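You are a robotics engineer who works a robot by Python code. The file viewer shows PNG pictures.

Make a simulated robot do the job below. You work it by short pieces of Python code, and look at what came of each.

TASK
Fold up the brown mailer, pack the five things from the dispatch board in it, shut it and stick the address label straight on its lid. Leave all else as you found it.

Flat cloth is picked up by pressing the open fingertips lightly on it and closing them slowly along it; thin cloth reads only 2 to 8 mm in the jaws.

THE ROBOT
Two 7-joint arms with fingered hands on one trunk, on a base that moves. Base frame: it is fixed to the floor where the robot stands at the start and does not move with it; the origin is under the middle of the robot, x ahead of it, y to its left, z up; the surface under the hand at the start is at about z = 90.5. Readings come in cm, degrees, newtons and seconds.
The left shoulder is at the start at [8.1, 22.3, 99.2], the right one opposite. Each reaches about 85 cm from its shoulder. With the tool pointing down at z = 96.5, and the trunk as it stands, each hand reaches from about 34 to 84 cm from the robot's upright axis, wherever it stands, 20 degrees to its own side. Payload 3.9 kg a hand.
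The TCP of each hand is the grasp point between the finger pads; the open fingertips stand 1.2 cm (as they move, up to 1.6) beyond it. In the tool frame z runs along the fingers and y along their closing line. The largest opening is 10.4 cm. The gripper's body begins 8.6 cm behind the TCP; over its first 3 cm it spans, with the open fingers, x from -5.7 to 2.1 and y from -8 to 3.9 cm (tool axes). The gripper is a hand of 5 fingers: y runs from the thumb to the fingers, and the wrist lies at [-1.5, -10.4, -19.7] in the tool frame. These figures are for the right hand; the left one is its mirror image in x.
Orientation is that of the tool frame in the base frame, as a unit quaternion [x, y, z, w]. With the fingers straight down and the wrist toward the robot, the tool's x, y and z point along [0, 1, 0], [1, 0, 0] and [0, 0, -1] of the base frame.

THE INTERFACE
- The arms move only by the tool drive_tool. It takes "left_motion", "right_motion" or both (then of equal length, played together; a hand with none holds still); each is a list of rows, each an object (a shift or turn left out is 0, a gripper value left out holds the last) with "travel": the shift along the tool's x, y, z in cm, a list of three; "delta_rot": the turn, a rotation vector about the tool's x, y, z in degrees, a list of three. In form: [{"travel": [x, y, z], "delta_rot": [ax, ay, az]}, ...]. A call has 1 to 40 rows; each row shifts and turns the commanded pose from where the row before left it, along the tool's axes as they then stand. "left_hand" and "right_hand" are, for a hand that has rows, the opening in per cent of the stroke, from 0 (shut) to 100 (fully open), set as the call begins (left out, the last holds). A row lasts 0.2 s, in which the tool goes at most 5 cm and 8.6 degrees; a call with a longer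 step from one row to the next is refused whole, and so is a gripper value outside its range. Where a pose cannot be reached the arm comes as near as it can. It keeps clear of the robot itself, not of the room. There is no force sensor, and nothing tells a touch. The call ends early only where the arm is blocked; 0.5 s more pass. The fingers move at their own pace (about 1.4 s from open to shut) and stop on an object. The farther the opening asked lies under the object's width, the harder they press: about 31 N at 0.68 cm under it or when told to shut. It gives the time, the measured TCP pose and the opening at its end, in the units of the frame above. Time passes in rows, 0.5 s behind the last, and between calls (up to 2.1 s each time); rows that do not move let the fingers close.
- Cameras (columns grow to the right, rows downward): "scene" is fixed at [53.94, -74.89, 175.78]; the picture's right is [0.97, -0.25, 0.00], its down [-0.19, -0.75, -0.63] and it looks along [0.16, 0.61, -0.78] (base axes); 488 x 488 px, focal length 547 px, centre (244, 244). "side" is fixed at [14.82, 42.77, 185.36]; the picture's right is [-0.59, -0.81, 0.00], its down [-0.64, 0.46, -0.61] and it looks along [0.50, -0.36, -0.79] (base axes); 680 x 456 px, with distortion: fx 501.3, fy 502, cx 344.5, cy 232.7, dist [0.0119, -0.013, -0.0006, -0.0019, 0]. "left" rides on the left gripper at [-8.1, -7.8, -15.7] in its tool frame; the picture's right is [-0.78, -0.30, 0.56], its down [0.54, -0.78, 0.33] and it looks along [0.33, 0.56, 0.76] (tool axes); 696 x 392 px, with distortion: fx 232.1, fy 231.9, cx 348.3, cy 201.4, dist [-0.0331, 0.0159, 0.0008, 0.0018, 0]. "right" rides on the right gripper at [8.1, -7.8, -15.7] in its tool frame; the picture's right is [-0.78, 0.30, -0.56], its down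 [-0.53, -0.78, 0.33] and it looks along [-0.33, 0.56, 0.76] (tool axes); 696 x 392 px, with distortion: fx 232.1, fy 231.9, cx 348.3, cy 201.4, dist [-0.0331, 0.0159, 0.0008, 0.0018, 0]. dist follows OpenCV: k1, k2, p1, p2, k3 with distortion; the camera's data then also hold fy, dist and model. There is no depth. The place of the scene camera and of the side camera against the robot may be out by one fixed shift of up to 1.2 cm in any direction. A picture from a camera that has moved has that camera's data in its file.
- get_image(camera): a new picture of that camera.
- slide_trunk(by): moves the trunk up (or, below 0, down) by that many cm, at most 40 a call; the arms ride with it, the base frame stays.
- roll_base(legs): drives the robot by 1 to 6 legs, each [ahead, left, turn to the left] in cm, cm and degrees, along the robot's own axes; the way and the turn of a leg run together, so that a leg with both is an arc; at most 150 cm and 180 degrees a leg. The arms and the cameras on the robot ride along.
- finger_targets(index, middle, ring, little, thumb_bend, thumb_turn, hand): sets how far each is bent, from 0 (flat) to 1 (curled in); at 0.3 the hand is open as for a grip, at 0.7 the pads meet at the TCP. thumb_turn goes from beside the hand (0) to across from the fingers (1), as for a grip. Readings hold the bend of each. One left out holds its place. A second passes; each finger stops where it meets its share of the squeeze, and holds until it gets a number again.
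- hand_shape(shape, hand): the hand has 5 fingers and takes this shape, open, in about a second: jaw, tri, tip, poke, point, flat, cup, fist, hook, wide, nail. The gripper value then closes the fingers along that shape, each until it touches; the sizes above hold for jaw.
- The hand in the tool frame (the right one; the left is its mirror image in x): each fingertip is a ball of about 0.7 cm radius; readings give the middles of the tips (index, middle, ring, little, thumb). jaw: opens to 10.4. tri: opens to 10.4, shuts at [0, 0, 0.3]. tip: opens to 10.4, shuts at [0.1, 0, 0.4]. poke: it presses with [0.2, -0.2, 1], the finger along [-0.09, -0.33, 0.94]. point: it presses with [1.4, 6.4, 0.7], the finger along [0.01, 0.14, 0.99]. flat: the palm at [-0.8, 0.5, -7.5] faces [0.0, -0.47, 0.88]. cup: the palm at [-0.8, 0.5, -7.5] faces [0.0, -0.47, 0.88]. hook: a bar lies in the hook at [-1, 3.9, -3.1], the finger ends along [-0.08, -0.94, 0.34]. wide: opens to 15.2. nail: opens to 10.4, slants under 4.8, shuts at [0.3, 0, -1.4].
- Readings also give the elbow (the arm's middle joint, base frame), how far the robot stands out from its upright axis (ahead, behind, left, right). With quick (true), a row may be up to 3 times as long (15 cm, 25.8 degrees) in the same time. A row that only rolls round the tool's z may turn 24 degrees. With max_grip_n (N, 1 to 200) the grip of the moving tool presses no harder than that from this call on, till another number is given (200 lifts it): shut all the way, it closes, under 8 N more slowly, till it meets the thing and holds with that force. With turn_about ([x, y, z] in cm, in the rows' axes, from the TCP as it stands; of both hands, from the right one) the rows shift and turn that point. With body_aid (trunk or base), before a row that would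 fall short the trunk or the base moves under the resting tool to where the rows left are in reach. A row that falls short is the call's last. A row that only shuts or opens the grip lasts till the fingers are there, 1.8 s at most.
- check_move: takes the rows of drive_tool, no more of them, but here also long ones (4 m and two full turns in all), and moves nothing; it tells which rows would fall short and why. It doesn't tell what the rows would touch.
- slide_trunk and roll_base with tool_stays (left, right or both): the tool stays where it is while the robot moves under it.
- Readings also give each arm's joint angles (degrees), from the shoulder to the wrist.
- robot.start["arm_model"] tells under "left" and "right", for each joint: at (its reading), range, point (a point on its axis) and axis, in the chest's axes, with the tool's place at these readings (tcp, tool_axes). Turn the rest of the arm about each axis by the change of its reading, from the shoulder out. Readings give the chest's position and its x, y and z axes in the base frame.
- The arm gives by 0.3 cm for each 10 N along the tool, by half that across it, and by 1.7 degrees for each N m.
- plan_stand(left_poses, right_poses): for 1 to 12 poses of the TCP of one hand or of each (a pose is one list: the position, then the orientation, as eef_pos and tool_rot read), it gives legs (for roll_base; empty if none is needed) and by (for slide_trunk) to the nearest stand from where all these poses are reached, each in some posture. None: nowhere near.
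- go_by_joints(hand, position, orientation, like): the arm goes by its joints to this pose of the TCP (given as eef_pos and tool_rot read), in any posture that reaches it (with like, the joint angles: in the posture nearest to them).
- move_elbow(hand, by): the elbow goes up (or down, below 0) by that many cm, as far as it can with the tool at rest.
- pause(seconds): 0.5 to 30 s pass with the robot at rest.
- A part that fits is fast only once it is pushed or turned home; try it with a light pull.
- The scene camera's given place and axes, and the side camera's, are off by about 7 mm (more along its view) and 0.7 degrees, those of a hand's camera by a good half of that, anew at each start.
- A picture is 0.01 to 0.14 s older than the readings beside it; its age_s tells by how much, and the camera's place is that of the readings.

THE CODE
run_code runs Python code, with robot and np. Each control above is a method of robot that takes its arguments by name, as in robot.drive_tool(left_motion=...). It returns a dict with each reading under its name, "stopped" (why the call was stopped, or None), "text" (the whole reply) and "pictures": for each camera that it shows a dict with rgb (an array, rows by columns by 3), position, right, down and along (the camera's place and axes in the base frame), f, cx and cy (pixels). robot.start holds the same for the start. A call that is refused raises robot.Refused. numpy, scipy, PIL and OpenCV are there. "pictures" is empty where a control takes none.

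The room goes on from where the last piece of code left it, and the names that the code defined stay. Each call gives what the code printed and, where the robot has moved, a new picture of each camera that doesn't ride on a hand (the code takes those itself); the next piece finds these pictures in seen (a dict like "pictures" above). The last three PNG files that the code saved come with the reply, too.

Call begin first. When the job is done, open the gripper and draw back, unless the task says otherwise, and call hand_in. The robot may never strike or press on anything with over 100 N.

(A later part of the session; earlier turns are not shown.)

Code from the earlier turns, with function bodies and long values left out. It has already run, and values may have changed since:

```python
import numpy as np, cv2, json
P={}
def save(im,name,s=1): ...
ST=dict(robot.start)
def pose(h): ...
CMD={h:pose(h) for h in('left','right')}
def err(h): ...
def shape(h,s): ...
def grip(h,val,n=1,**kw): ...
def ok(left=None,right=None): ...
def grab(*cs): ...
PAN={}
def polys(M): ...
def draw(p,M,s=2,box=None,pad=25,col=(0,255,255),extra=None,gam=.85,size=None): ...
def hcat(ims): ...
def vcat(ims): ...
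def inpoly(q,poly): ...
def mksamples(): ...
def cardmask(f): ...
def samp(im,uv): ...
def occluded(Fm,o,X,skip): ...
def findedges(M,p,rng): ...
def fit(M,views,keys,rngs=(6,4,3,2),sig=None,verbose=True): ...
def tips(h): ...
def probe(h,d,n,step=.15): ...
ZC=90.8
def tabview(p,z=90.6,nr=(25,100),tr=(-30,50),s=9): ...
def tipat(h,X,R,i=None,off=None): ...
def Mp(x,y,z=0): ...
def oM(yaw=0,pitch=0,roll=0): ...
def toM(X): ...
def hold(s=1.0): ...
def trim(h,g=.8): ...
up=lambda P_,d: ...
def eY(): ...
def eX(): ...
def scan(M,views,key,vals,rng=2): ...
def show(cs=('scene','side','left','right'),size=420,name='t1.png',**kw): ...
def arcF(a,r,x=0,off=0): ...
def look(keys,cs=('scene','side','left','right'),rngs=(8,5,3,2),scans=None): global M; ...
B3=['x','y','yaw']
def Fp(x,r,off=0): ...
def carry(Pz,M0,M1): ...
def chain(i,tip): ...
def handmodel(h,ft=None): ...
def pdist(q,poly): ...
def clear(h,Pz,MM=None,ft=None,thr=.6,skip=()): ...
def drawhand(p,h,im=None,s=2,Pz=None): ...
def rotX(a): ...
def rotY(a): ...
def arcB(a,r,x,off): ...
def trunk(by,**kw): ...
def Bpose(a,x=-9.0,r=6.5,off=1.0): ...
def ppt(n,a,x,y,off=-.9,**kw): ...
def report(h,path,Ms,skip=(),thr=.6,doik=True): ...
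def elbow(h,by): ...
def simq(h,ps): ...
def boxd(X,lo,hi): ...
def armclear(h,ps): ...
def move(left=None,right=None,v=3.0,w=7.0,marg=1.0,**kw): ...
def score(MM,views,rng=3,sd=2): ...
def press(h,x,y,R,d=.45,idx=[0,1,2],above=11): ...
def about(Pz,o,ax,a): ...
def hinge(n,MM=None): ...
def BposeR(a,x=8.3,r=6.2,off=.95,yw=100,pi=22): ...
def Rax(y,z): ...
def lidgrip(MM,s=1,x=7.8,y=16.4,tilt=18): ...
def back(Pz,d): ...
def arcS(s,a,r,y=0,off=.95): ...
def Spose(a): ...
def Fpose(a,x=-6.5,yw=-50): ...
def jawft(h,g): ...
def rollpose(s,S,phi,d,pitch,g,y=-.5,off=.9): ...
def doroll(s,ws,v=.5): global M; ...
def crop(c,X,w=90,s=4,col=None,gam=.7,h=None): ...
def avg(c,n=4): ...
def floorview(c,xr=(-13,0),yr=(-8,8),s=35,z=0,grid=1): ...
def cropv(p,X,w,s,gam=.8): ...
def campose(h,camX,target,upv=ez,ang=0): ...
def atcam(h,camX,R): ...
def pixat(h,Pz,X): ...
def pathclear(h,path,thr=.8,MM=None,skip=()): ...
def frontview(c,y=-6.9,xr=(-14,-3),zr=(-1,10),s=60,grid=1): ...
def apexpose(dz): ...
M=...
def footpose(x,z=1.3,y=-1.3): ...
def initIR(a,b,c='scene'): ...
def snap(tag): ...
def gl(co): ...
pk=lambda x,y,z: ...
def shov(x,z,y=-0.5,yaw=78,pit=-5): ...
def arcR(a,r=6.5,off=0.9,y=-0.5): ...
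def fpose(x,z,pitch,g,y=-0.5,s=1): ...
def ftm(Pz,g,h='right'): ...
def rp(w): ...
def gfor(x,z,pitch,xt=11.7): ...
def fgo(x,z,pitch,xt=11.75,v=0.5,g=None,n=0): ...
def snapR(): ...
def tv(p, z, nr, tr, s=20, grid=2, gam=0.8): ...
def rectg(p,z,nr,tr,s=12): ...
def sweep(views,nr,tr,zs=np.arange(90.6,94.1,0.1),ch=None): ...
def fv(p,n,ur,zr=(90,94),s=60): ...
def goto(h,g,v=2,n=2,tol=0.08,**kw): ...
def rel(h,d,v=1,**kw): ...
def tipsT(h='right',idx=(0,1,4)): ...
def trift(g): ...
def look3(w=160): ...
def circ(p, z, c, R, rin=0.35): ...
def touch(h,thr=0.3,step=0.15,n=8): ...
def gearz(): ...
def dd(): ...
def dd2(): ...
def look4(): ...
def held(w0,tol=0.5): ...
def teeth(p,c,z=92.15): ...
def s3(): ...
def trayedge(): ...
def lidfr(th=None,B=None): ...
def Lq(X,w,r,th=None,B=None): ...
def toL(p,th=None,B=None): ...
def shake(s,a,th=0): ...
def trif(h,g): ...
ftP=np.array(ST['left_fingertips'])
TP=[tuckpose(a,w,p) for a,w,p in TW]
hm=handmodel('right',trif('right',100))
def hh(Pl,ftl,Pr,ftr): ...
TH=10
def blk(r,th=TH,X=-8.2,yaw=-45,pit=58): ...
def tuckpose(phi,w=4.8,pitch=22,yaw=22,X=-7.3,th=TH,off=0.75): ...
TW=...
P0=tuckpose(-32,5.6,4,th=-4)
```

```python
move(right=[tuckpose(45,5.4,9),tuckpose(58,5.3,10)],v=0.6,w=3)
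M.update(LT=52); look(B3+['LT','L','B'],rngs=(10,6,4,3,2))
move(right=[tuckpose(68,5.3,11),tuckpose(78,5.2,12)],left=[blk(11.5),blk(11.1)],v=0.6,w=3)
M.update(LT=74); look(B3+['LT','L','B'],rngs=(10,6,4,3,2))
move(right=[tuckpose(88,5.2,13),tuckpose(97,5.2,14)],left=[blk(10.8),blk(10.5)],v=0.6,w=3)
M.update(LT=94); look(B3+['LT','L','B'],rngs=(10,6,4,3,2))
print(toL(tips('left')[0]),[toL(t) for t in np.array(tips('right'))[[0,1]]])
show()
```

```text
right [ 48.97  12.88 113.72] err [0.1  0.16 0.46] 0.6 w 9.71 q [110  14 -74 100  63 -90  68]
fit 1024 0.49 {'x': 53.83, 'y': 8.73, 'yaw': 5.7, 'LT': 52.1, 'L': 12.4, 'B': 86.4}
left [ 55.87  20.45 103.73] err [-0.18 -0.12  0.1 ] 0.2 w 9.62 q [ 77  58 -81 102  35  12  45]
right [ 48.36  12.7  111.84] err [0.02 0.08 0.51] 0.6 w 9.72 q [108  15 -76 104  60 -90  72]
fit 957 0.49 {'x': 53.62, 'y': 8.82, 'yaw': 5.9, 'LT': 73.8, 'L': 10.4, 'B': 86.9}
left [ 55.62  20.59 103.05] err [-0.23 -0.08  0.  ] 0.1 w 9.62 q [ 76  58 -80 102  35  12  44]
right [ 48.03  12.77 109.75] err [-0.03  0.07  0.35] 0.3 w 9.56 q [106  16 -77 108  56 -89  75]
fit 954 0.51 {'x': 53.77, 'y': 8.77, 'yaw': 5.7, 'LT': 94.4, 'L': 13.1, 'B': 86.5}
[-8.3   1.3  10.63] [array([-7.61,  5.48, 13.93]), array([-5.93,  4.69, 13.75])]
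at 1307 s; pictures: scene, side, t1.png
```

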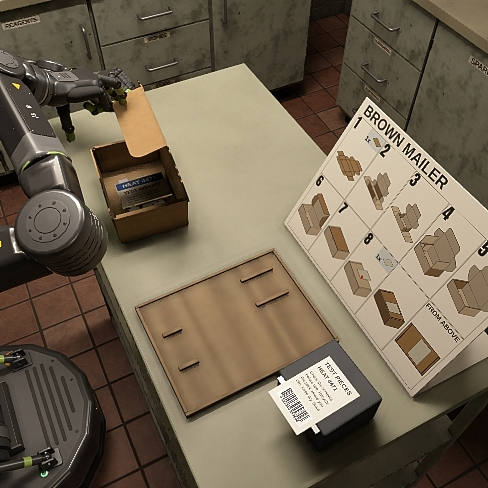

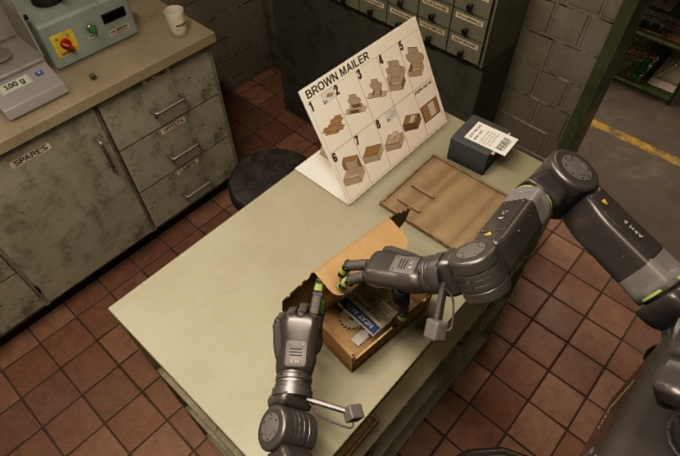

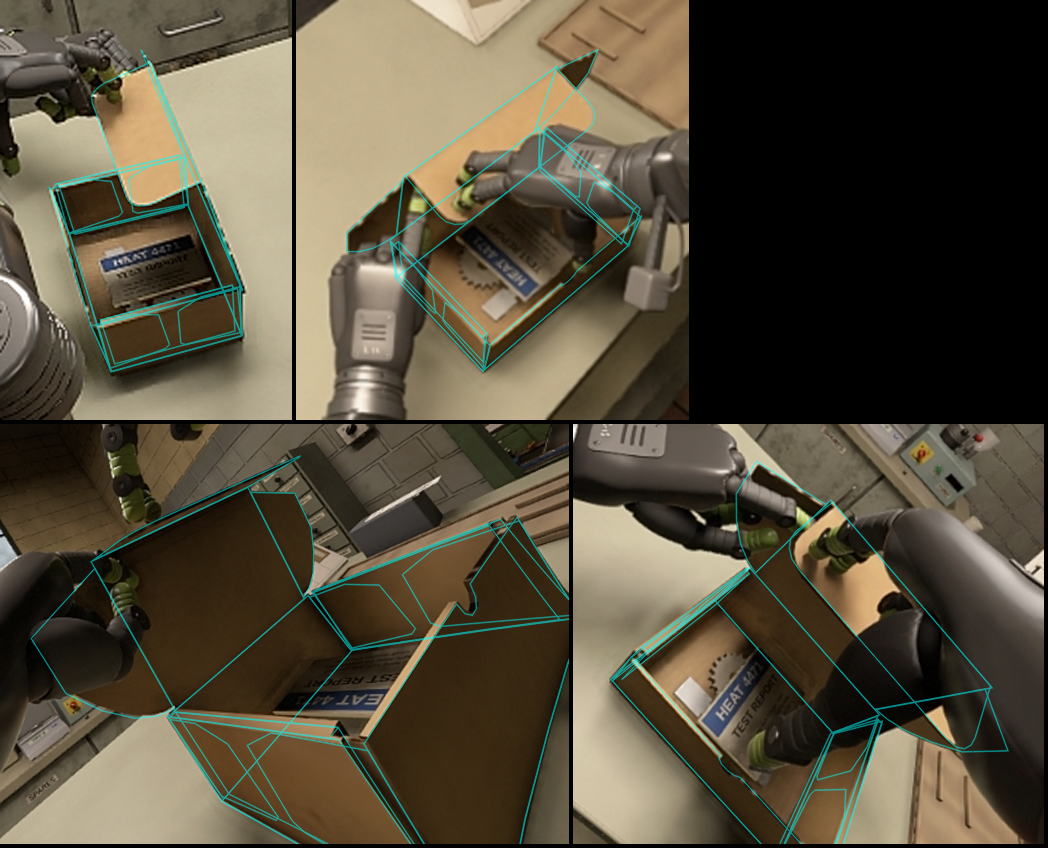

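```python
move(right=[tuckpose(80,5.2,12),tuckpose(60,5.6,10),up(tuckpose(55,5.6,10),5)],v=1.0,w=4)
Pl=CMD['left']
move(left=(Pl[0]-Pl[1].apply([0,0,7]),Pl[1]),v=2)
move(right=[(Mp(8,-3,31),oM(30,10,0)),(Mp(26,0,24),oM(70,25,0))],v=3,rh=0)
M.update(LT=60,L=0,B=84); look(B3+['LT','L','B','F','LL','LR'],rngs=(12,8,6,4,3,2))
shape('left','tri'); hold(0.5)
def frontpinch(h,X,z=5.0,pit=15):
    F=np.radians(M['F']); 
    return (Mp(X,-6.9-z/np.tan(F)-0.1,z+0.35),oM(0,pit,0))
Pf=frontpinch('left',3)
print(clear('left',Pf,ft=trif('left',35),thr=1.0), ok(left=[(Mp(-8,-12,16),oM(-20,25,0)),up(Pf,6),Pf]))
def sweep_pose(s,phi,th,B=None,w=5.3,r=7.4,yaw=80,pit=35,off=0.72):
    h='right' if s>0 else 'left'
    H,er,ew=lidfr(th,B); a=np.radians(phi)
    d=s*eX()*np.cos(a)+ew*np.sin(a); nrm=s*eX()*np.sin(a)-ew*np.cos(a)
    tip=H+s*eX()*9.7+er*r+d*w+nrm*off
    Rr=oM(s*yaw,pit,0); f_=trif(h,0)
    return (tip-Rr.apply(f_[0]),Rr)
print(ST['right_fingertips'])
for phi,th in ((-12,-6),(0,-6),(25,12),(50,16),(70,8),(93,-5)):
    MM=dict(M); MM['LR']=max(phi,0); MM['L']=th+90-M['B']
    Pr=sweep_pose(1,phi,th)
    print(phi,clear('right',Pr,MM,ft=trif('right',0),thr=1.0),clear('left',Pf,MM,ft=trif('left',0),thr=1.5),hh(Pf,trif('left',0),Pr,trif('right',0)))
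print(ok(right=[sweep_pose(1,p,t) for p,t in ((-25,-6),(0,-6),(25,12),(50,16),(70,8),(93,-5))]))
```

```text
right [ 48.85  12.94 118.83] err [0.21 0.25 0.19] 0.3 w 9.6 q [115  12 -69  92  68 -94  63]
left [ 51.13  24.41 106.57] err [-0.12 -0.01 -0.19] 0.1 w 9.62 q [ 88  70 -88 110  32  15  54]
right [ 56.35 -16.83 115.33] err [-0.02  0.27  0.53] 0.3 w 2.24 q [ 83  60 -40  91 117 -75 -30]
fit 1275 0.48 {'x': 53.73, 'y': 8.7, 'yaw': 5.6, 'LT': 67.8, 'L': 2.4, 'B': 85.0, 'F': 84.9, 'LL': 4.1, 'LR': 1.4}
{'F': ('ring1', 0.7)} True
[[0.82, 0.16, 0.44], [-0.94, 0.01, 0.12], [-2.55, -0.57, -6.19], [-3.68, -0.7, -6.7], [-0.01, -0.19, 0.13]]
-12 {'LR': ('idx1', 0.3)} {'F': ('thumb2', -0.0)} (18.1, 'idx0', 'idx2')
0 {'LR': ('idx1', -0.7)} {'F': ('thumb2', -0.0)} (17.4, 'idx0', 'idx2')
25 {'LR': ('idx2', -0.1)} {'F': ('thumb2', -0.0)} (13.9, 'idx0', 'idx2')
50 {'LR': ('idx2', -0.1)} {'F': ('thumb2', -0.0)} (11.4, 'idx0', 'idx2')
70 {'LR': ('idx1', -0.2)} {'F': ('thumb2', -0.0)} (10.3, 'idx0', 'idx2')
93 {'LR': ('mid1', -0.9)} {'F': ('thumb2', -0.0)} (10.1, 'idx0', 'idx2')
True
at 1319 s; pictures: scene, side
```

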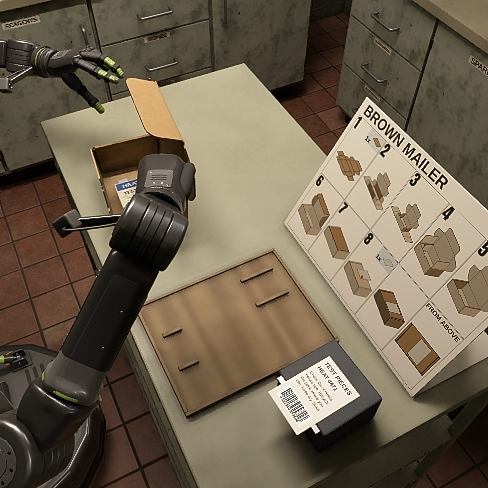

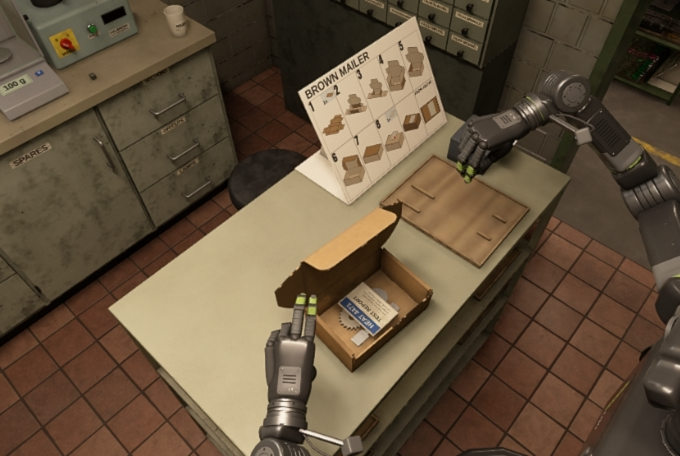

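```python
import inspect
look(['x','y','yaw','B','L','LT','LR','LL'])
print({k:round(v,1) for k,v in M.items()})
show()
save(P['scene']['rgb'],'t2.png')
for k,v in PAN.items(): print(k, {kk:(np.round(vv,2).tolist() if kk=='poly' else vv) for kk,vv in v.items()})
```

```text
fit 1283 0.49 {'x': 53.72, 'y': 8.68, 'yaw': 5.6, 'B': 84.7, 'L': 2.8, 'LT': 67.7, 'LR': 1.2, 'LL': 4.3}
{'x': 53.7, 'y': 8.7, 'z': 90.8, 'yaw': 5.6, 'F': 84.9, 'B': 84.7, 'L': 2.8, 'LT': 67.7, 'FR': 90, 'BR': 90, 'LR': 1.2, 'SR': 87.6, 'PR': 90, 'IR': 90, 'FL': 90, 'BL': 90, 'LL': 4.3, 'SL': 90.6, 'PL': 90, 'IL': 90, 'rx': 0, 'ry': 0}
base {'par': None, 'hp': None, 'out': None, 'poly': [[-10.7, -6.9, 0.0], [10.7, -6.9, 0.0], [10.7, 6.9, 0.0], [-10.7, 6.9, 0.0]]}
F {'par': 'base', 'hp': array([ 0. , -6.9,  0. ]), 'out': array([ 0., -1.,  0.]), 'poly': [[10.5, -6.9, 0.0], [-10.5, -6.9, 0.0], [-10.5, -14.2, 0.0], [-1.05, -14.2, 0.0], [-0.85, -13.58, 0.0], [-0.32, -13.2, 0.0], [0.32, -13.2, 0.0], [0.85, -13.58, 0.0], [1.05, -14.2, 0.0], [10.5, -14.2, 0.0]]}
B {'par': 'base', 'hp': array([0. , 6.9, 0. ]), 'out': array([0., 1., 0.]), 'poly': [[10.5, 6.9, 0.0], [-10.5, 6.9, 0.0], [-10.5, 14.2, 0.0], [10.5, 14.2, 0.0]]}
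L {'par': 'B', 'hp': array([ 0. , 14.2,  0. ]), 'out': array([0., 1., 0.]), 'poly': [[9.7, 14.2, 0.0], [-9.7, 14.2, 0.0], [-9.7, 27.6, 0.0], [9.7, 27.6, 0.0]]}
LT {'par': 'L', 'hp': array([ 0. , 27.6,  0. ]), 'out': array([0., 1., 0.]), 'poly': [[-9.5, 27.6, 0.0], [9.5, 27.6, 0.0], [9.5, 32.4, 0.0], [9.35, 33.17, 0.0], [8.91, 33.81, 0.0], [8.27, 34.25, 0.0], [7.5, 34.4, 0.0], [-7.5, 34.4, 0.0], [-8.27, 34.25, 0.0], [-8.91, 33.81, 0.0], [-9.35, 33.17, 0.0], [-9.5, 32.4, 0.0]]}
FR {'par': 'F', 'hp': array([10.5,  0. ,  0. ]), 'out': array([1., 0., 0.]), 'poly': [[10.5, -13.95, 0.0], [10.5, -7.2, 0.0], [16.4, -7.3, 0.0], [16.9, -7.7, 0.0], [16.9, -12.4, 0.0], [14.5, -13.7, 0.0]]}
BR {'par': 'B', 'hp': array([10.5,  0. ,  0. ]), 'out': array([1., 0., 0.]), 'poly': [[10.5, 13.95, 0.0], [10.5, 7.2, 0.0], [16.4, 7.3, 0.0], [16.9, 7.7, 0.0], [16.9, 12.4, 0.0], [14.5, 13.7, 0.0]]}
LR {'par': 'L', 'hp': array([9.7, 0. , 0. ]), 'out': array([1., 0., 0.]), 'poly': [[9.7, 27.0, 0.0], [9.7, 14.35, 0.0], [11.2, 14.8, 0.0], [12.8, 15.8, 0.0], [14.6, 17.8, 0.0], [16.1, 20.3, 0.0], [16.2, 24.7, 0.0]]}
SR {'par': 'base', 'hp': array([10.7,  0. ,  0. ]), 'out': array([1., 0., 0.]), 'poly': [[10.7, 6.95, 0.0], [10.7, -6.95, 0.0], [18.1, -6.95, 0.0], [18.1, 6.95, 0.0]]}
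PR {'par': 'SR', 'hp': array([18.1,  0. ,  0. ]), 'out': array([1., 0., 0.]), 'poly': [[18.1, 6.6, 0.0], [18.1, -6.6, 0.0], [18.7, -6.6, 0.0], [18.7, 6.6, 0.0]]}
IR {'par': 'PR', 'hp': array([18.7,  0. ,  0. ]), 'out': array([1., 0., 0.]), 'poly': [[18.7, 6.6, 0.0], [18.7, -6.6, 0.0], [25.8, -6.35, 0.0], [25.8, 6.35, 0.0]]}
FL {'par': 'F', 'hp': array([-10.5,   0. ,   0. ]), 'out': array([-1.,  0.,  0.]), 'poly': [[-10.5, -13.95, 0.0], [-10.5, -7.2, 0.0], [-16.4, -7.3, 0.0], [-16.9, -7.7, 0.0], [-16.9, -12.4, 0.0], [-14.5, -13.7, 0.0]]}
BL {'par': 'B', 'hp': array([-10.5,   0. ,   0. ]), 'out': array([-1.,  0.,  0.]), 'poly': [[-10.5, 13.95, 0.0], [-10.5, 7.2, 0.0], [-16.4, 7.3, 0.0], [-16.9, 7.7, 0.0], [-16.9, 12.4, 0.0], [-14.5, 13.7, 0.0]]}
LL {'par': 'L', 'hp': array([-9.7,  0. ,  0. ]), 'out': array([-1.,  0.,  0.]), 'poly': [[-9.7, 27.0, 0.0], [-9.7, 14.35, 0.0], [-11.2, 14.8, 0.0], [-12.8, 15.8, 0.0], [-14.6, 17.8, 0.0], [-16.1, 20.3, 0.0], [-16.2, 24.7, 0.0]]}
SL {'par': 'base', 'hp': array([-10.7,   0. ,   0. ]), 'out': array([-1.,  0.,  0.]), 'poly': [[-10.7, 6.95, 0.0], [-10.7, -6.95, 0.0], [-18.1, -6.95, 0.0], [-18.1, 6.95, 0.0]]}
PL {'par': 'SL', 'hp': array([-18.1,   0. ,   0. ]), 'out': array([-1.,  0.,  0.]), 'poly': [[-18.1, 6.6, 0.0], [-18.1, -6.6, 0.0], [-18.7, -6.6, 0.0], [-18.7, 6.6, 0.0]]}
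IL {'par': 'PL', 'hp': array([-18.7,   0. ,   0. ]), 'out': array([-1.,  0.,  0.]), 'poly': [[-18.7, 6.6, 0.0], [-18.7, -6.6, 0.0], [-25.8, -6.35, 0.0], [-25.8, 6.35, 0.0]]}
at 1319 s; pictures: t1.png, t2.png
```

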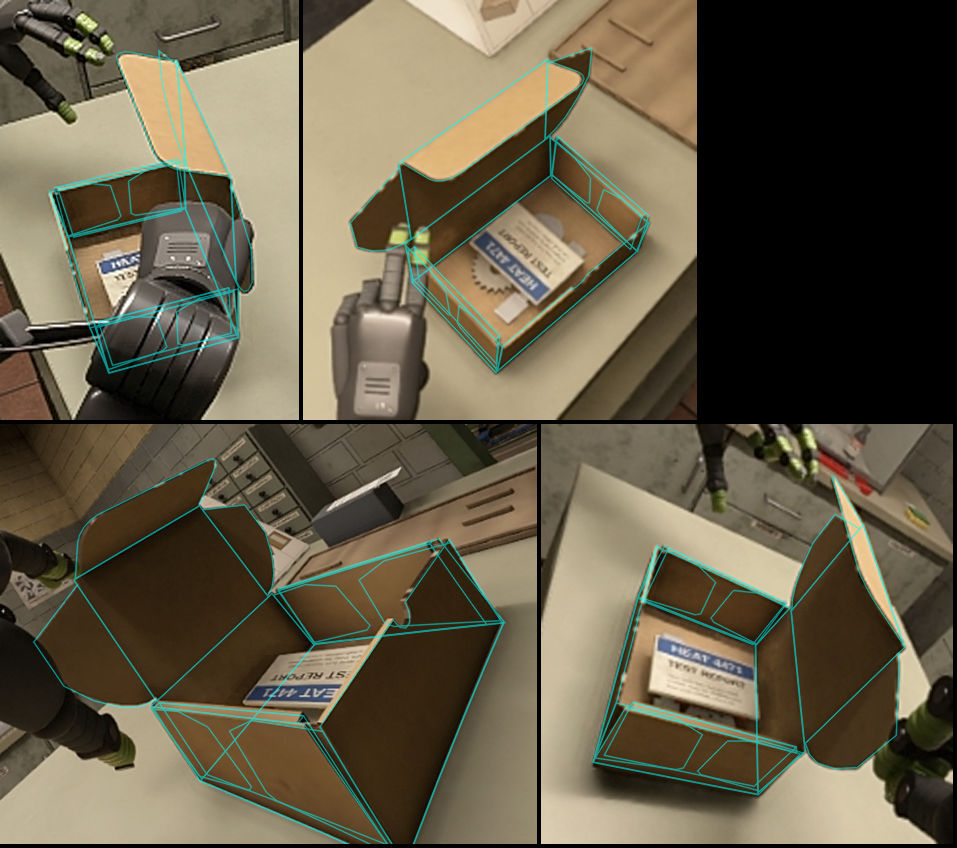

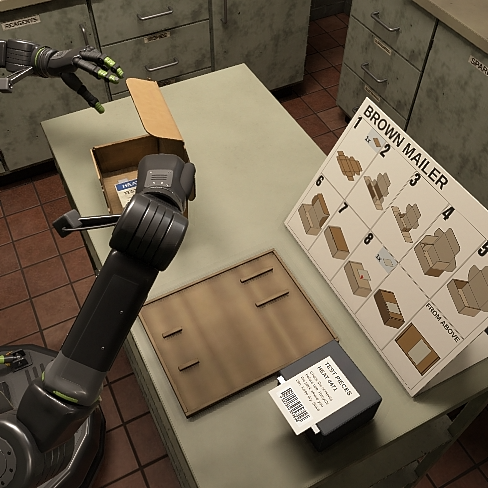

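```python
Pf=frontpinch('left',3)
via=(Mp(-8,-12,16),oM(-20,25,0))
print(toM(pose('left')[0]))
for Pz in (via,up(Pf,6),Pf): print(clear('left',Pz,ft=trif('left',35),thr=1.0), hh(Pz,trif('left',35),pose('right'),trif('right',0)))
move(left=via,lh=35,quiet=True)
move(left=up(Pf,6),quiet=True)
print(goto('left',up(Pf,4.5)))
print(toM(tips('left')).round(2))
look(['x','y','yaw','F','B','L'],rngs=(3,2))
show()
```

```text
[-15.66399609  -1.0120803   15.83      ]
{} (31.2, 'idx1', 'idx1')
{} (20.3, 'cam', 'idx1')
{'F': ('ring1', 0.7)} (21.1, 'cam', 'idx2')
[ 0.    0.02 -0.05]
[[ 3.75 -4.96 10.02]
 [ 2.05 -4.98  9.99]
 [ 0.49 -9.56 14.98]
 [-0.71 -9.79 15.66]
 [ 2.99 -9.89  8.86]]
fit 1035 0.44 {'x': 53.6, 'y': 8.71, 'yaw': 5.4, 'F': 86.0, 'B': 83.8, 'L': 3.8}
at 1325 s; pictures: scene, side, t1.png
```

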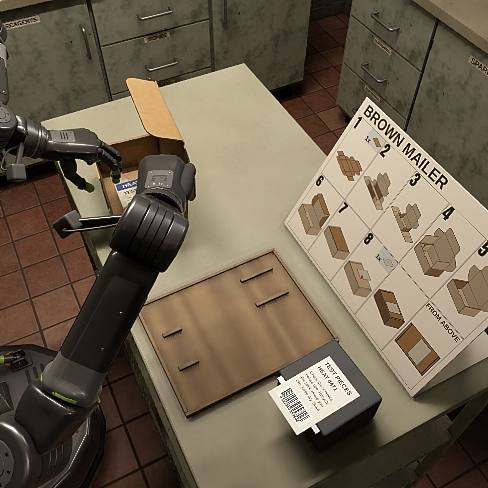

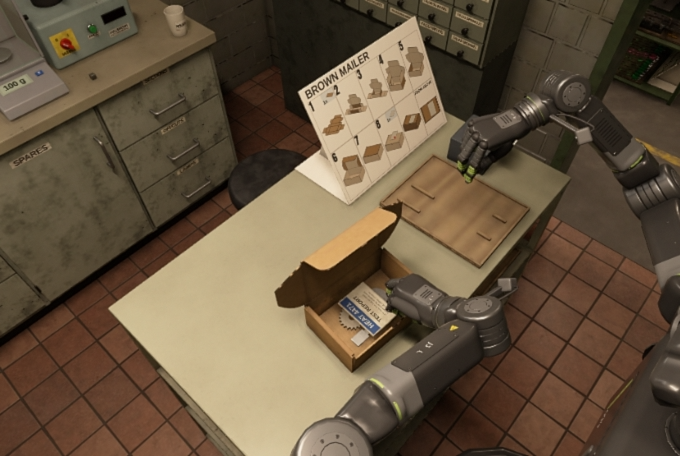

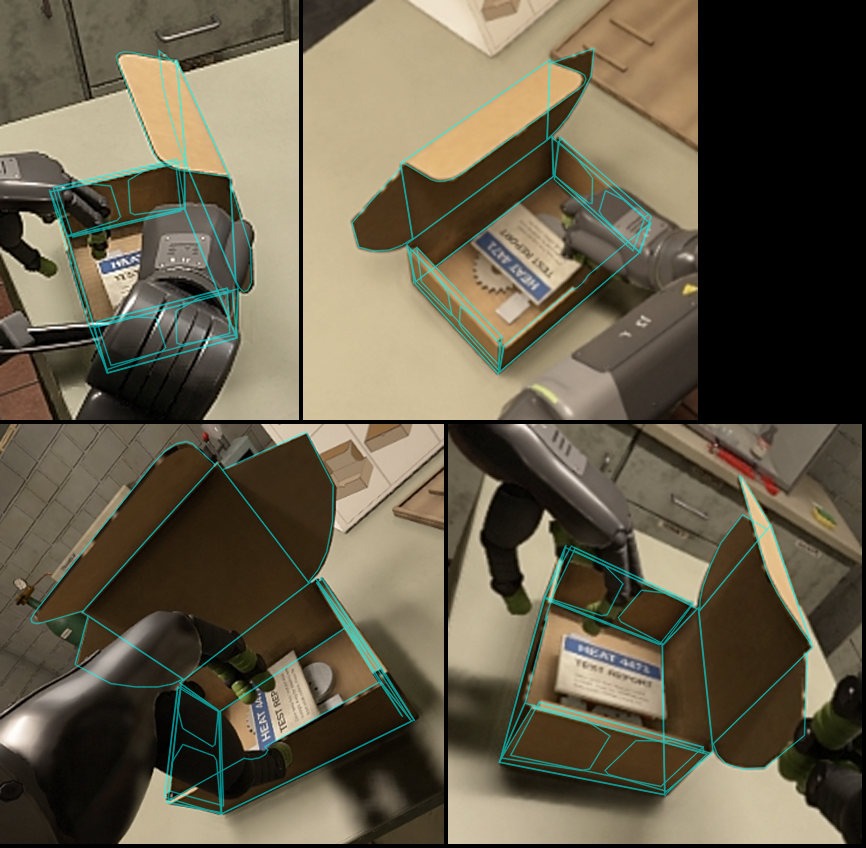

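```python
Pf=frontpinch('left',3)
print(goto('left',Pf))
grip('left',0,n=6,max_grip_n=20); hold(1.0)
print(ST['left']['gripper_opening'] if 'left' in ST and 'gripper_opening' in ST['left'] else '')
print(toM(tips('left')).round(2), err('left'))
rel('left',[0,0,-0.35]); print(err('left'))
for phi,th in ((-25,-6),(0,0),(30,10),(60,15),(93,15)):
    Pz=sweep_pose(1,phi,th)
    MM=dict(M); MM['LR']=max(phi,0); MM['L']=th+90-M['B']
    print(phi,toM(Pz[0]).round(1),clear('right',Pz,MM,ft=trif('right',0)),hh(pose('left'),trif('left',0),Pz,trif('right',0)))
print(toM(pose('right')[0]))
```

```text
[-0.1  -0.16  0.02]

[[ 4.25 -7.    5.07]
 [ 2.53 -7.01  5.17]
 [ 0.71 -9.66 11.61]
 [-0.52 -9.84 12.17]
 [ 3.33 -8.15  4.91]] (array([-0.27, -0.18,  0.01]), 0.3)
(array([-0.26, -0.18,  0.32]), 0.4)
-25 [15.1 11.9 14.2] {} (18.8, 'idx0', 'idx2')
0 [15.9  9.  14.6] {'LR': ('idx1', -0.4)} (16.9, 'idx0', 'idx2')
30 [15.6  5.  14.1] {'LR': ('idx2', -0.1)} (13.7, 'idx0', 'idx2')
60 [13.9  2.3 13.2] {'LR': ('idx2', -0.1)} (10.5, 'idx0', 'idx2')
93 [11.1  1.2 12.9] {'LR': ('mid1', -0.9)} (7.8, 'idx0', 'idx2')
[25.72242302  0.31682193 24.4       ]
at 1332 s; pictures: scene, side
```

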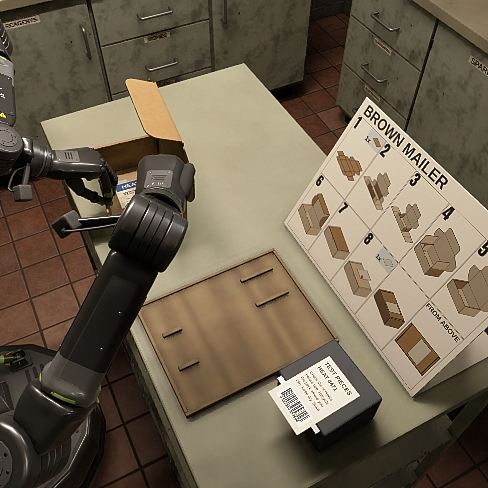

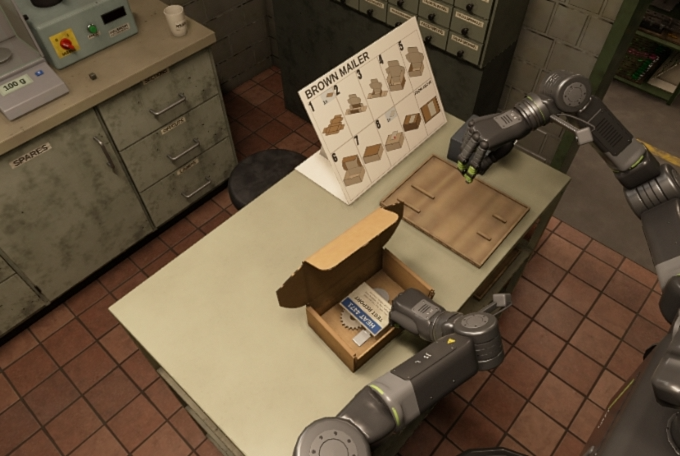

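```python
look(['x','y','yaw','B','L','LR'],rngs=(3,2))
P0=sweep_pose(1,-25,-6)
v1=(Mp(24,12,20),oM(78,32)); v2=(P0[0]+eX()*3+eY()*0.8,P0[1])
for Pz in (v1,v2,P0): print(clear('right',Pz,ft=trif('right',0),thr=1.5))
move(right=v1,quiet=True); move(right=v2,v=2,quiet=True); print(goto('right',P0))
print(np.array([toL(p) for p in tips('right')]))
look(['x','y','yaw','B','L','LR'],rngs=(3,2))
show()
```

```text
fit 949 0.35 {'x': 53.41, 'y': 8.58, 'yaw': 5.2, 'B': 83.0, 'L': 4.8, 'LR': 2.3}
{}
{}
{}
[ 0.03  0.12 -0.02]
[[14.64 -3.15  6.91]
 [15.11 -4.94  7.06]
 [19.41 -5.52 12.34]
 [20.06 -6.6  12.74]
 [15.03 -4.03  7.12]]
fit 984 0.46 {'x': 53.44, 'y': 8.51, 'yaw': 5.4, 'B': 83.4, 'L': 4.3, 'LR': 1.3}
at 1338 s; pictures: scene, side, t1.png
```

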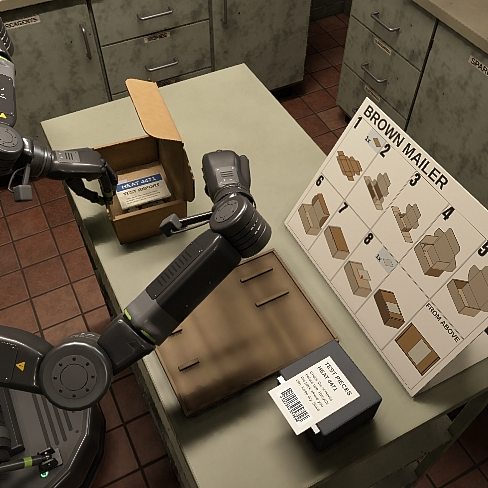

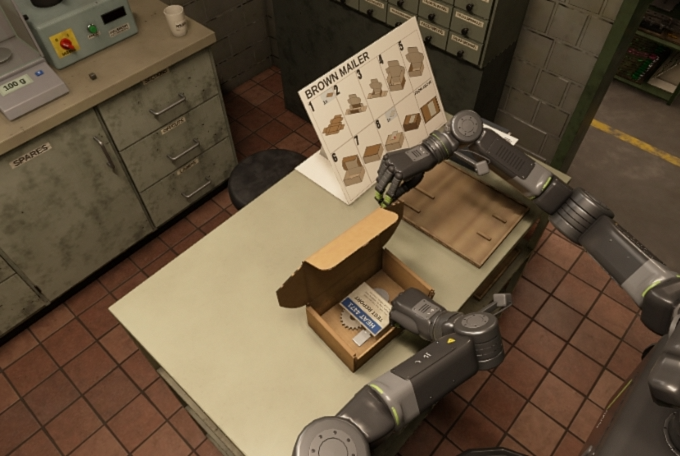

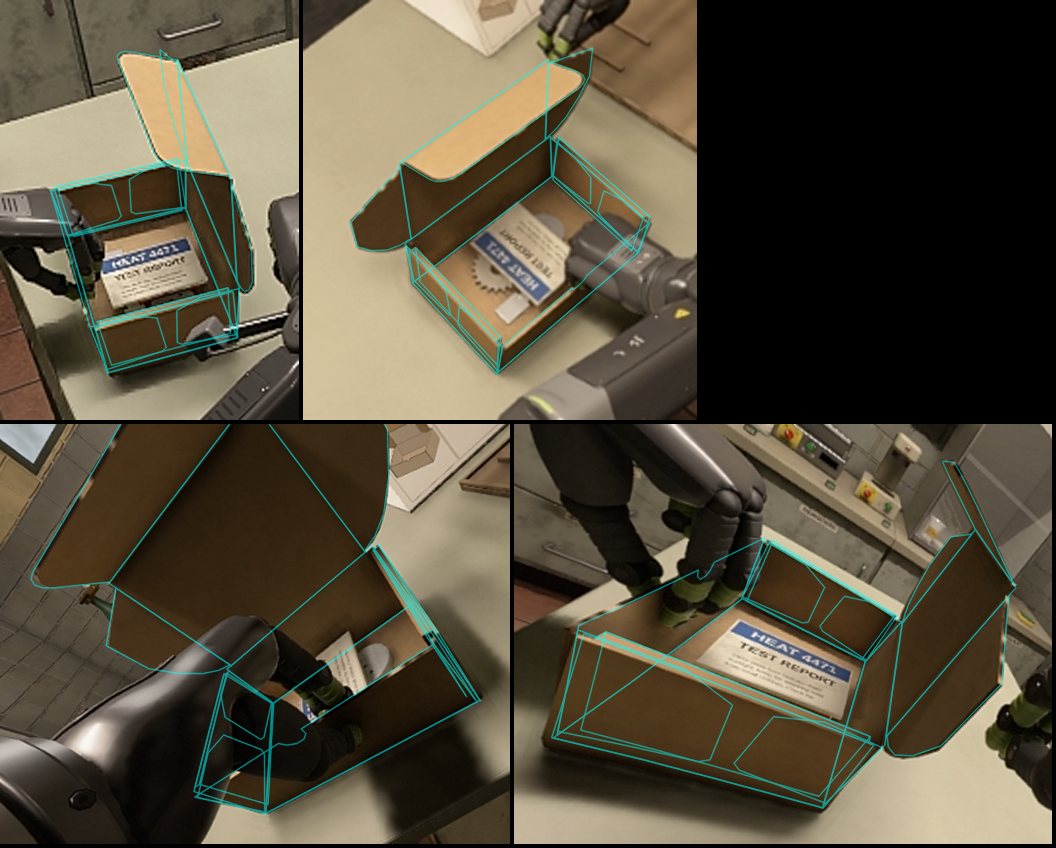

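```python
def TH_(): return M['B']+M['L']-90
def stat(): return {k:round(M[k],1) for k in ('x','y','yaw','B','L','LR','LL','LT')}, round(TH_(),1)
def swstep(s,phi,th,key,**kw):
    h='right' if s>0 else 'left'
    move(**{h:sweep_pose(s,phi,th,**kw)},v=1.0,quiet=True)
    global M
    V=grab('scene','side','left','right')
    M=scan(M,V,'L',np.arange(M['L']-6,M['L']+16,2))
    M=scan(M,V,key,np.arange(M[key]-10,M[key]+30,3))
    M=fit(M,V,['x','y','yaw','B','L',key],rngs=(5,3,2))
    print(phi,th,stat(),'tip',toL(tips(h)[0]),err(h))
swstep(1,0,0,'LR')
swstep(1,10,6,'LR')
show()
```

```text
fit 984 0.5 {'x': 53.4, 'y': 8.45, 'yaw': 5.3, 'B': 83.3, 'L': 7.1, 'LR': 5.2}
0 0 ({'x': 53.4, 'y': 8.4, 'yaw': 5.3, 'B': 83.3, 'L': 7.1, 'LR': 5.2, 'LL': 4.3, 'LT': 67.7}, 0.4) tip [15.31 -0.67  7.35] (array([0.1 , 0.18, 0.2 ]), 0.4)
fit 900 0.49 {'x': 53.43, 'y': 8.45, 'yaw': 5.4, 'B': 84.1, 'L': 11.6, 'LR': 13.1}
10 6 ({'x': 53.4, 'y': 8.5, 'yaw': 5.4, 'B': 84.1, 'L': 11.6, 'LR': 13.1, 'LL': 4.3, 'LT': 67.7}, 5.7) tip [15.4   0.52  7.51] (array([-0.09,  0.2 ,  0.34]), 0.4)
at 1340 s; pictures: scene, side, t1.png
```

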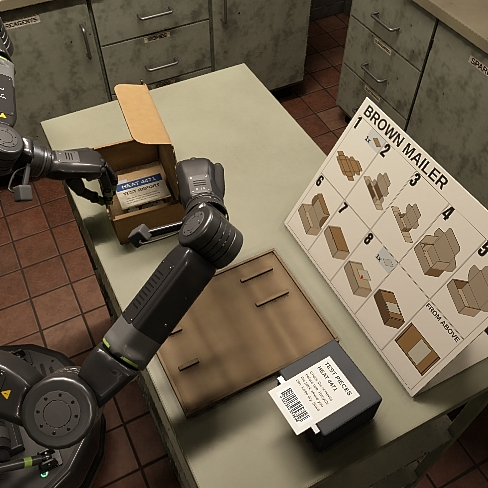

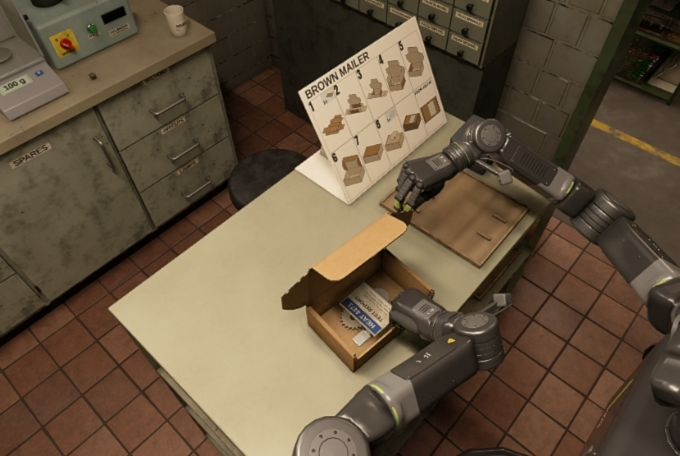

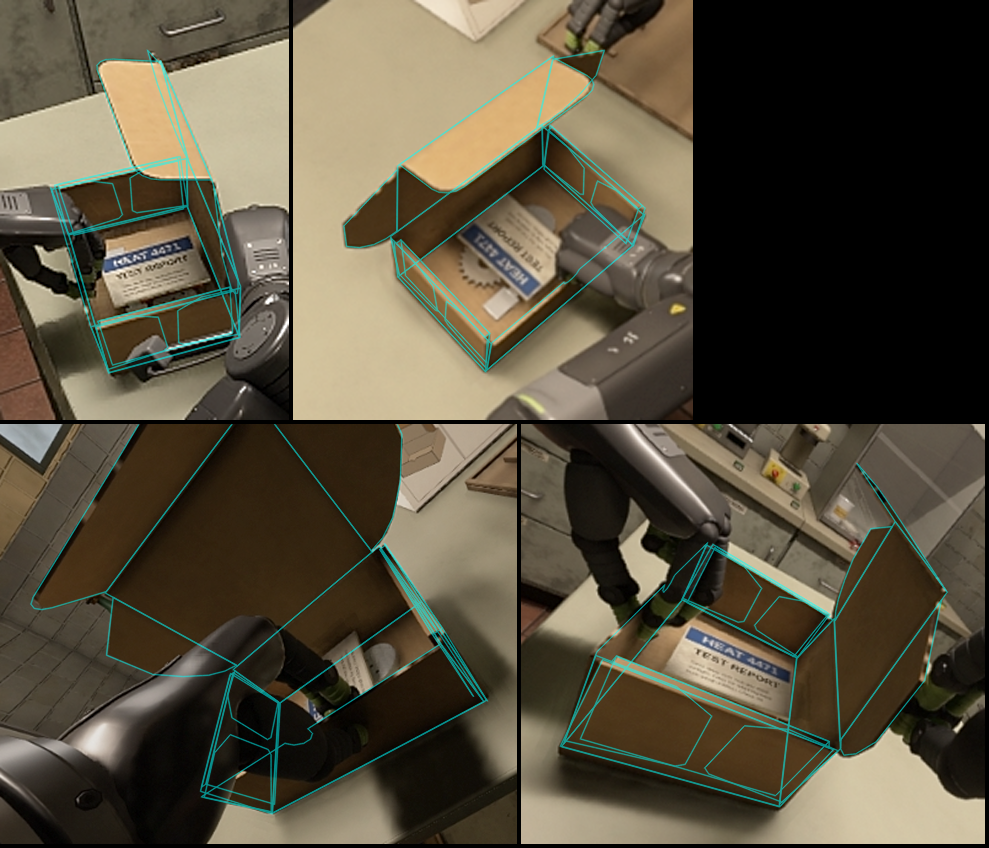

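```python
for phi in (25,40,55):
    swstep(1,phi,min(TH_()+2,18),'LR')
show()
```

```text
fit 862 0.48 {'x': 53.43, 'y': 8.47, 'yaw': 5.5, 'B': 85.0, 'L': 16.2, 'LR': 21.1}
25 7.6668863032283525 ({'x': 53.4, 'y': 8.5, 'yaw': 5.5, 'B': 85.0, 'L': 16.2, 'LR': 21.1, 'LL': 4.3, 'LT': 67.7}, 11.1) tip [15.39  1.24  7.51] (array([0.1 , 0.02, 0.27]), 0.5)
fit 832 0.49 {'x': 53.38, 'y': 8.51, 'yaw': 5.4, 'B': 88.0, 'L': 15.4, 'LR': 32.2}
40 13.131934825661176 ({'x': 53.4, 'y': 8.5, 'yaw': 5.4, 'B': 88.0, 'L': 15.4, 'LR': 32.2, 'LL': 4.3, 'LT': 67.7}, 13.4) tip [14.54  2.41  7.46] (array([0.02, 0.2 , 0.38]), 0.2)
fit 838 0.51 {'x': 53.28, 'y': 8.53, 'yaw': 5.0, 'B': 88.7, 'L': 14.5, 'LR': 56.4}
55 15.36958985721381 ({'x': 53.3, 'y': 8.5, 'yaw': 5.0, 'B': 88.7, 'L': 14.5, 'LR': 56.4, 'LL': 4.3, 'LT': 67.7}, 13.1) tip [13.71  4.02  7.3 ] (array([-0.01,  0.11,  0.32]), 0.1)
at 1342 s; pictures: scene, side, t1.png
```

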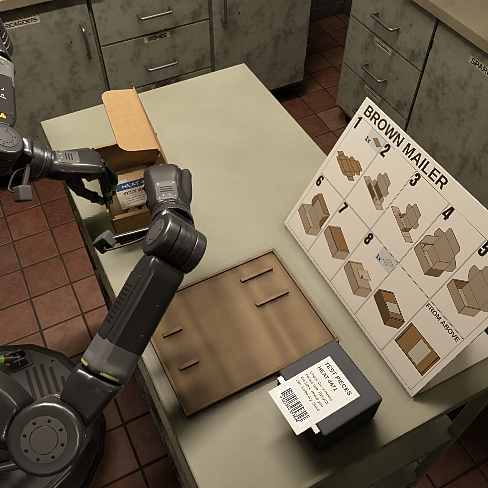

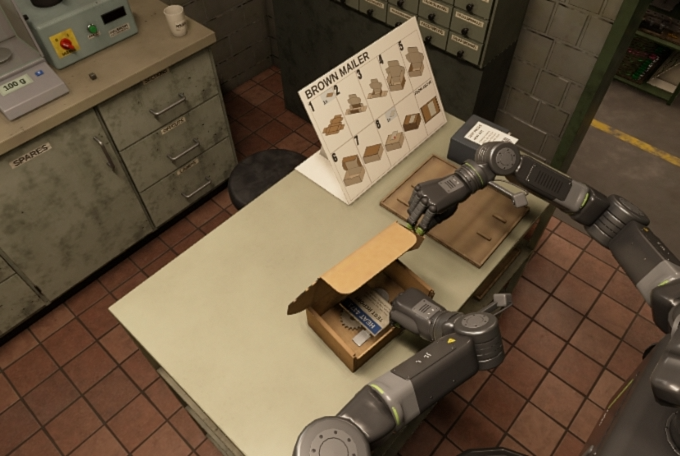

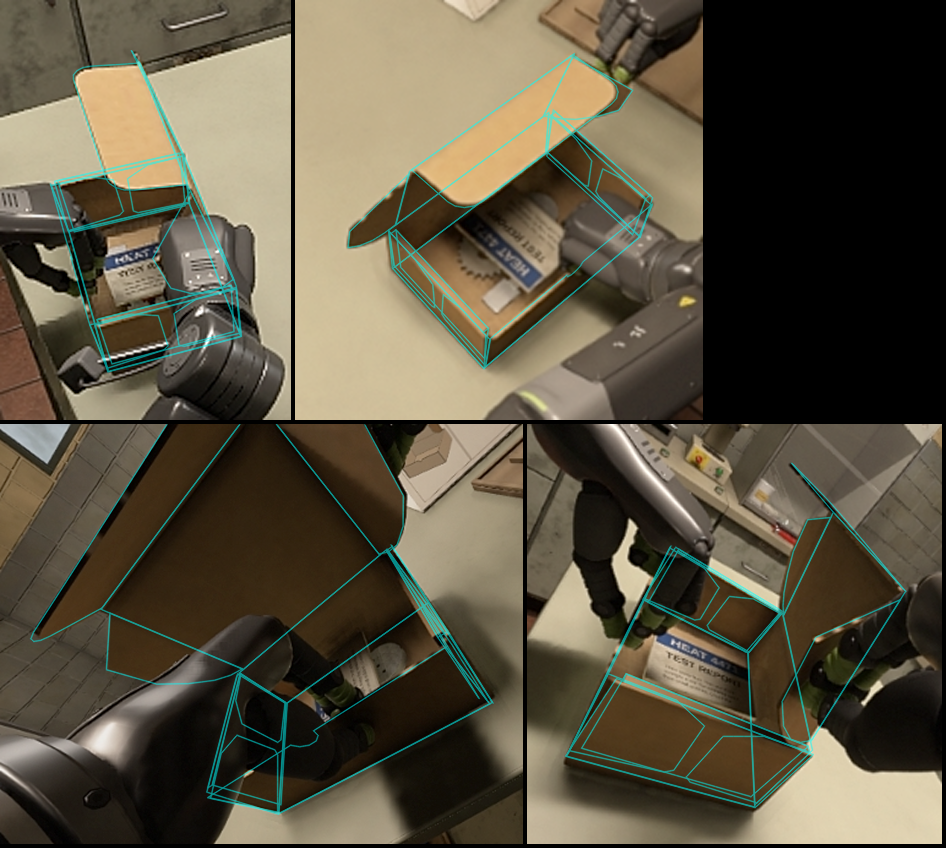

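```python
for phi in (68,80):
    swstep(1,phi,TH_()-2,'LR')
show()
```

```text
fit 867 0.48 {'x': 53.38, 'y': 8.56, 'yaw': 5.0, 'B': 89.2, 'L': 10.6, 'LR': 70.3}
68 11.14228048338262 ({'x': 53.4, 'y': 8.6, 'yaw': 5.0, 'B': 89.2, 'L': 10.6, 'LR': 70.3, 'LL': 4.3, 'LT': 67.7}, 9.8) tip [12.76  4.96  7.48] (array([-0.05,  0.09,  0.38]), 0.3)
fit 845 0.49 {'x': 53.31, 'y': 8.57, 'yaw': 5.0, 'B': 88.8, 'L': 8.5, 'LR': 81.6}
80 7.826716213991304 ({'x': 53.3, 'y': 8.6, 'yaw': 5.0, 'B': 88.8, 'L': 8.5, 'LR': 81.6, 'LL': 4.3, 'LT': 67.7}, 7.3) tip [11.65  5.27  7.47] (array([-0.07,  0.16,  0.32]), 0.4)
at 1344 s; pictures: scene, side, t1.png
```

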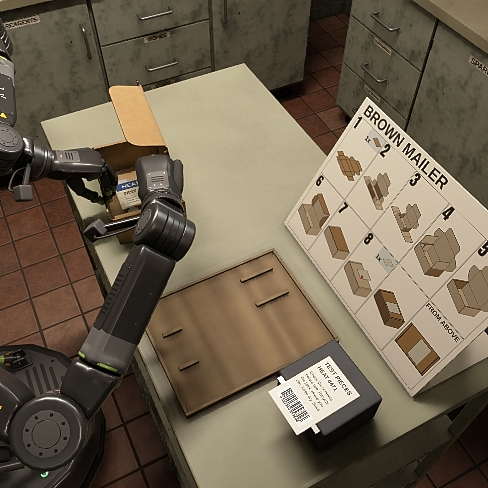

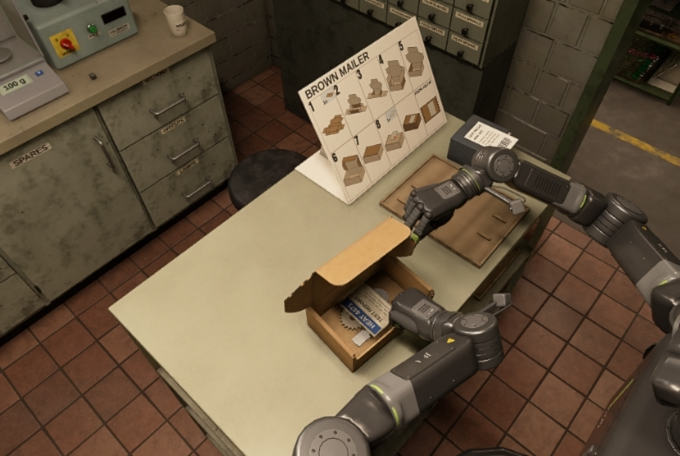

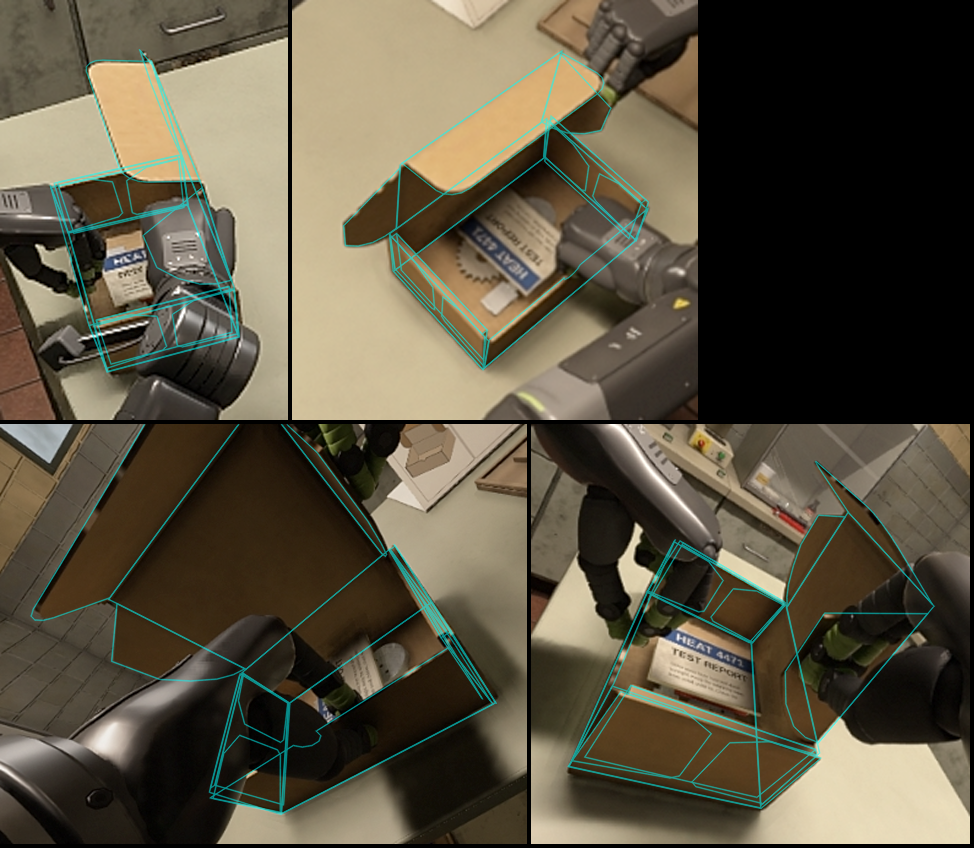

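```python
swstep(1,88,TH_()-1,'LR')
swstep(1,94,TH_()-1,'LR')
show()
```

```text
fit 829 0.47 {'x': 53.33, 'y': 8.61, 'yaw': 5.4, 'B': 87.1, 'L': 10.1, 'LR': 86.2}
88 6.324134501650519 ({'x': 53.3, 'y': 8.6, 'yaw': 5.4, 'B': 87.1, 'L': 10.1, 'LR': 86.2, 'LL': 4.3, 'LT': 67.7}, 7.3) tip [11.16  5.57  7.58] (array([-0.03,  0.01,  0.36]), 0.1)
fit 822 0.49 {'x': 53.4, 'y': 8.67, 'yaw': 5.6, 'B': 87.7, 'L': 7.9, 'LR': 86.3}
94 6.2784418852382515 ({'x': 53.4, 'y': 8.7, 'yaw': 5.6, 'B': 87.7, 'L': 7.9, 'LR': 86.3, 'LL': 4.3, 'LT': 67.7}, 5.7) tip [10.54  5.52  7.56] (array([-0.02,  0.09,  0.54]), 0.2)
at 1346 s; pictures: scene, side, t1.png
```

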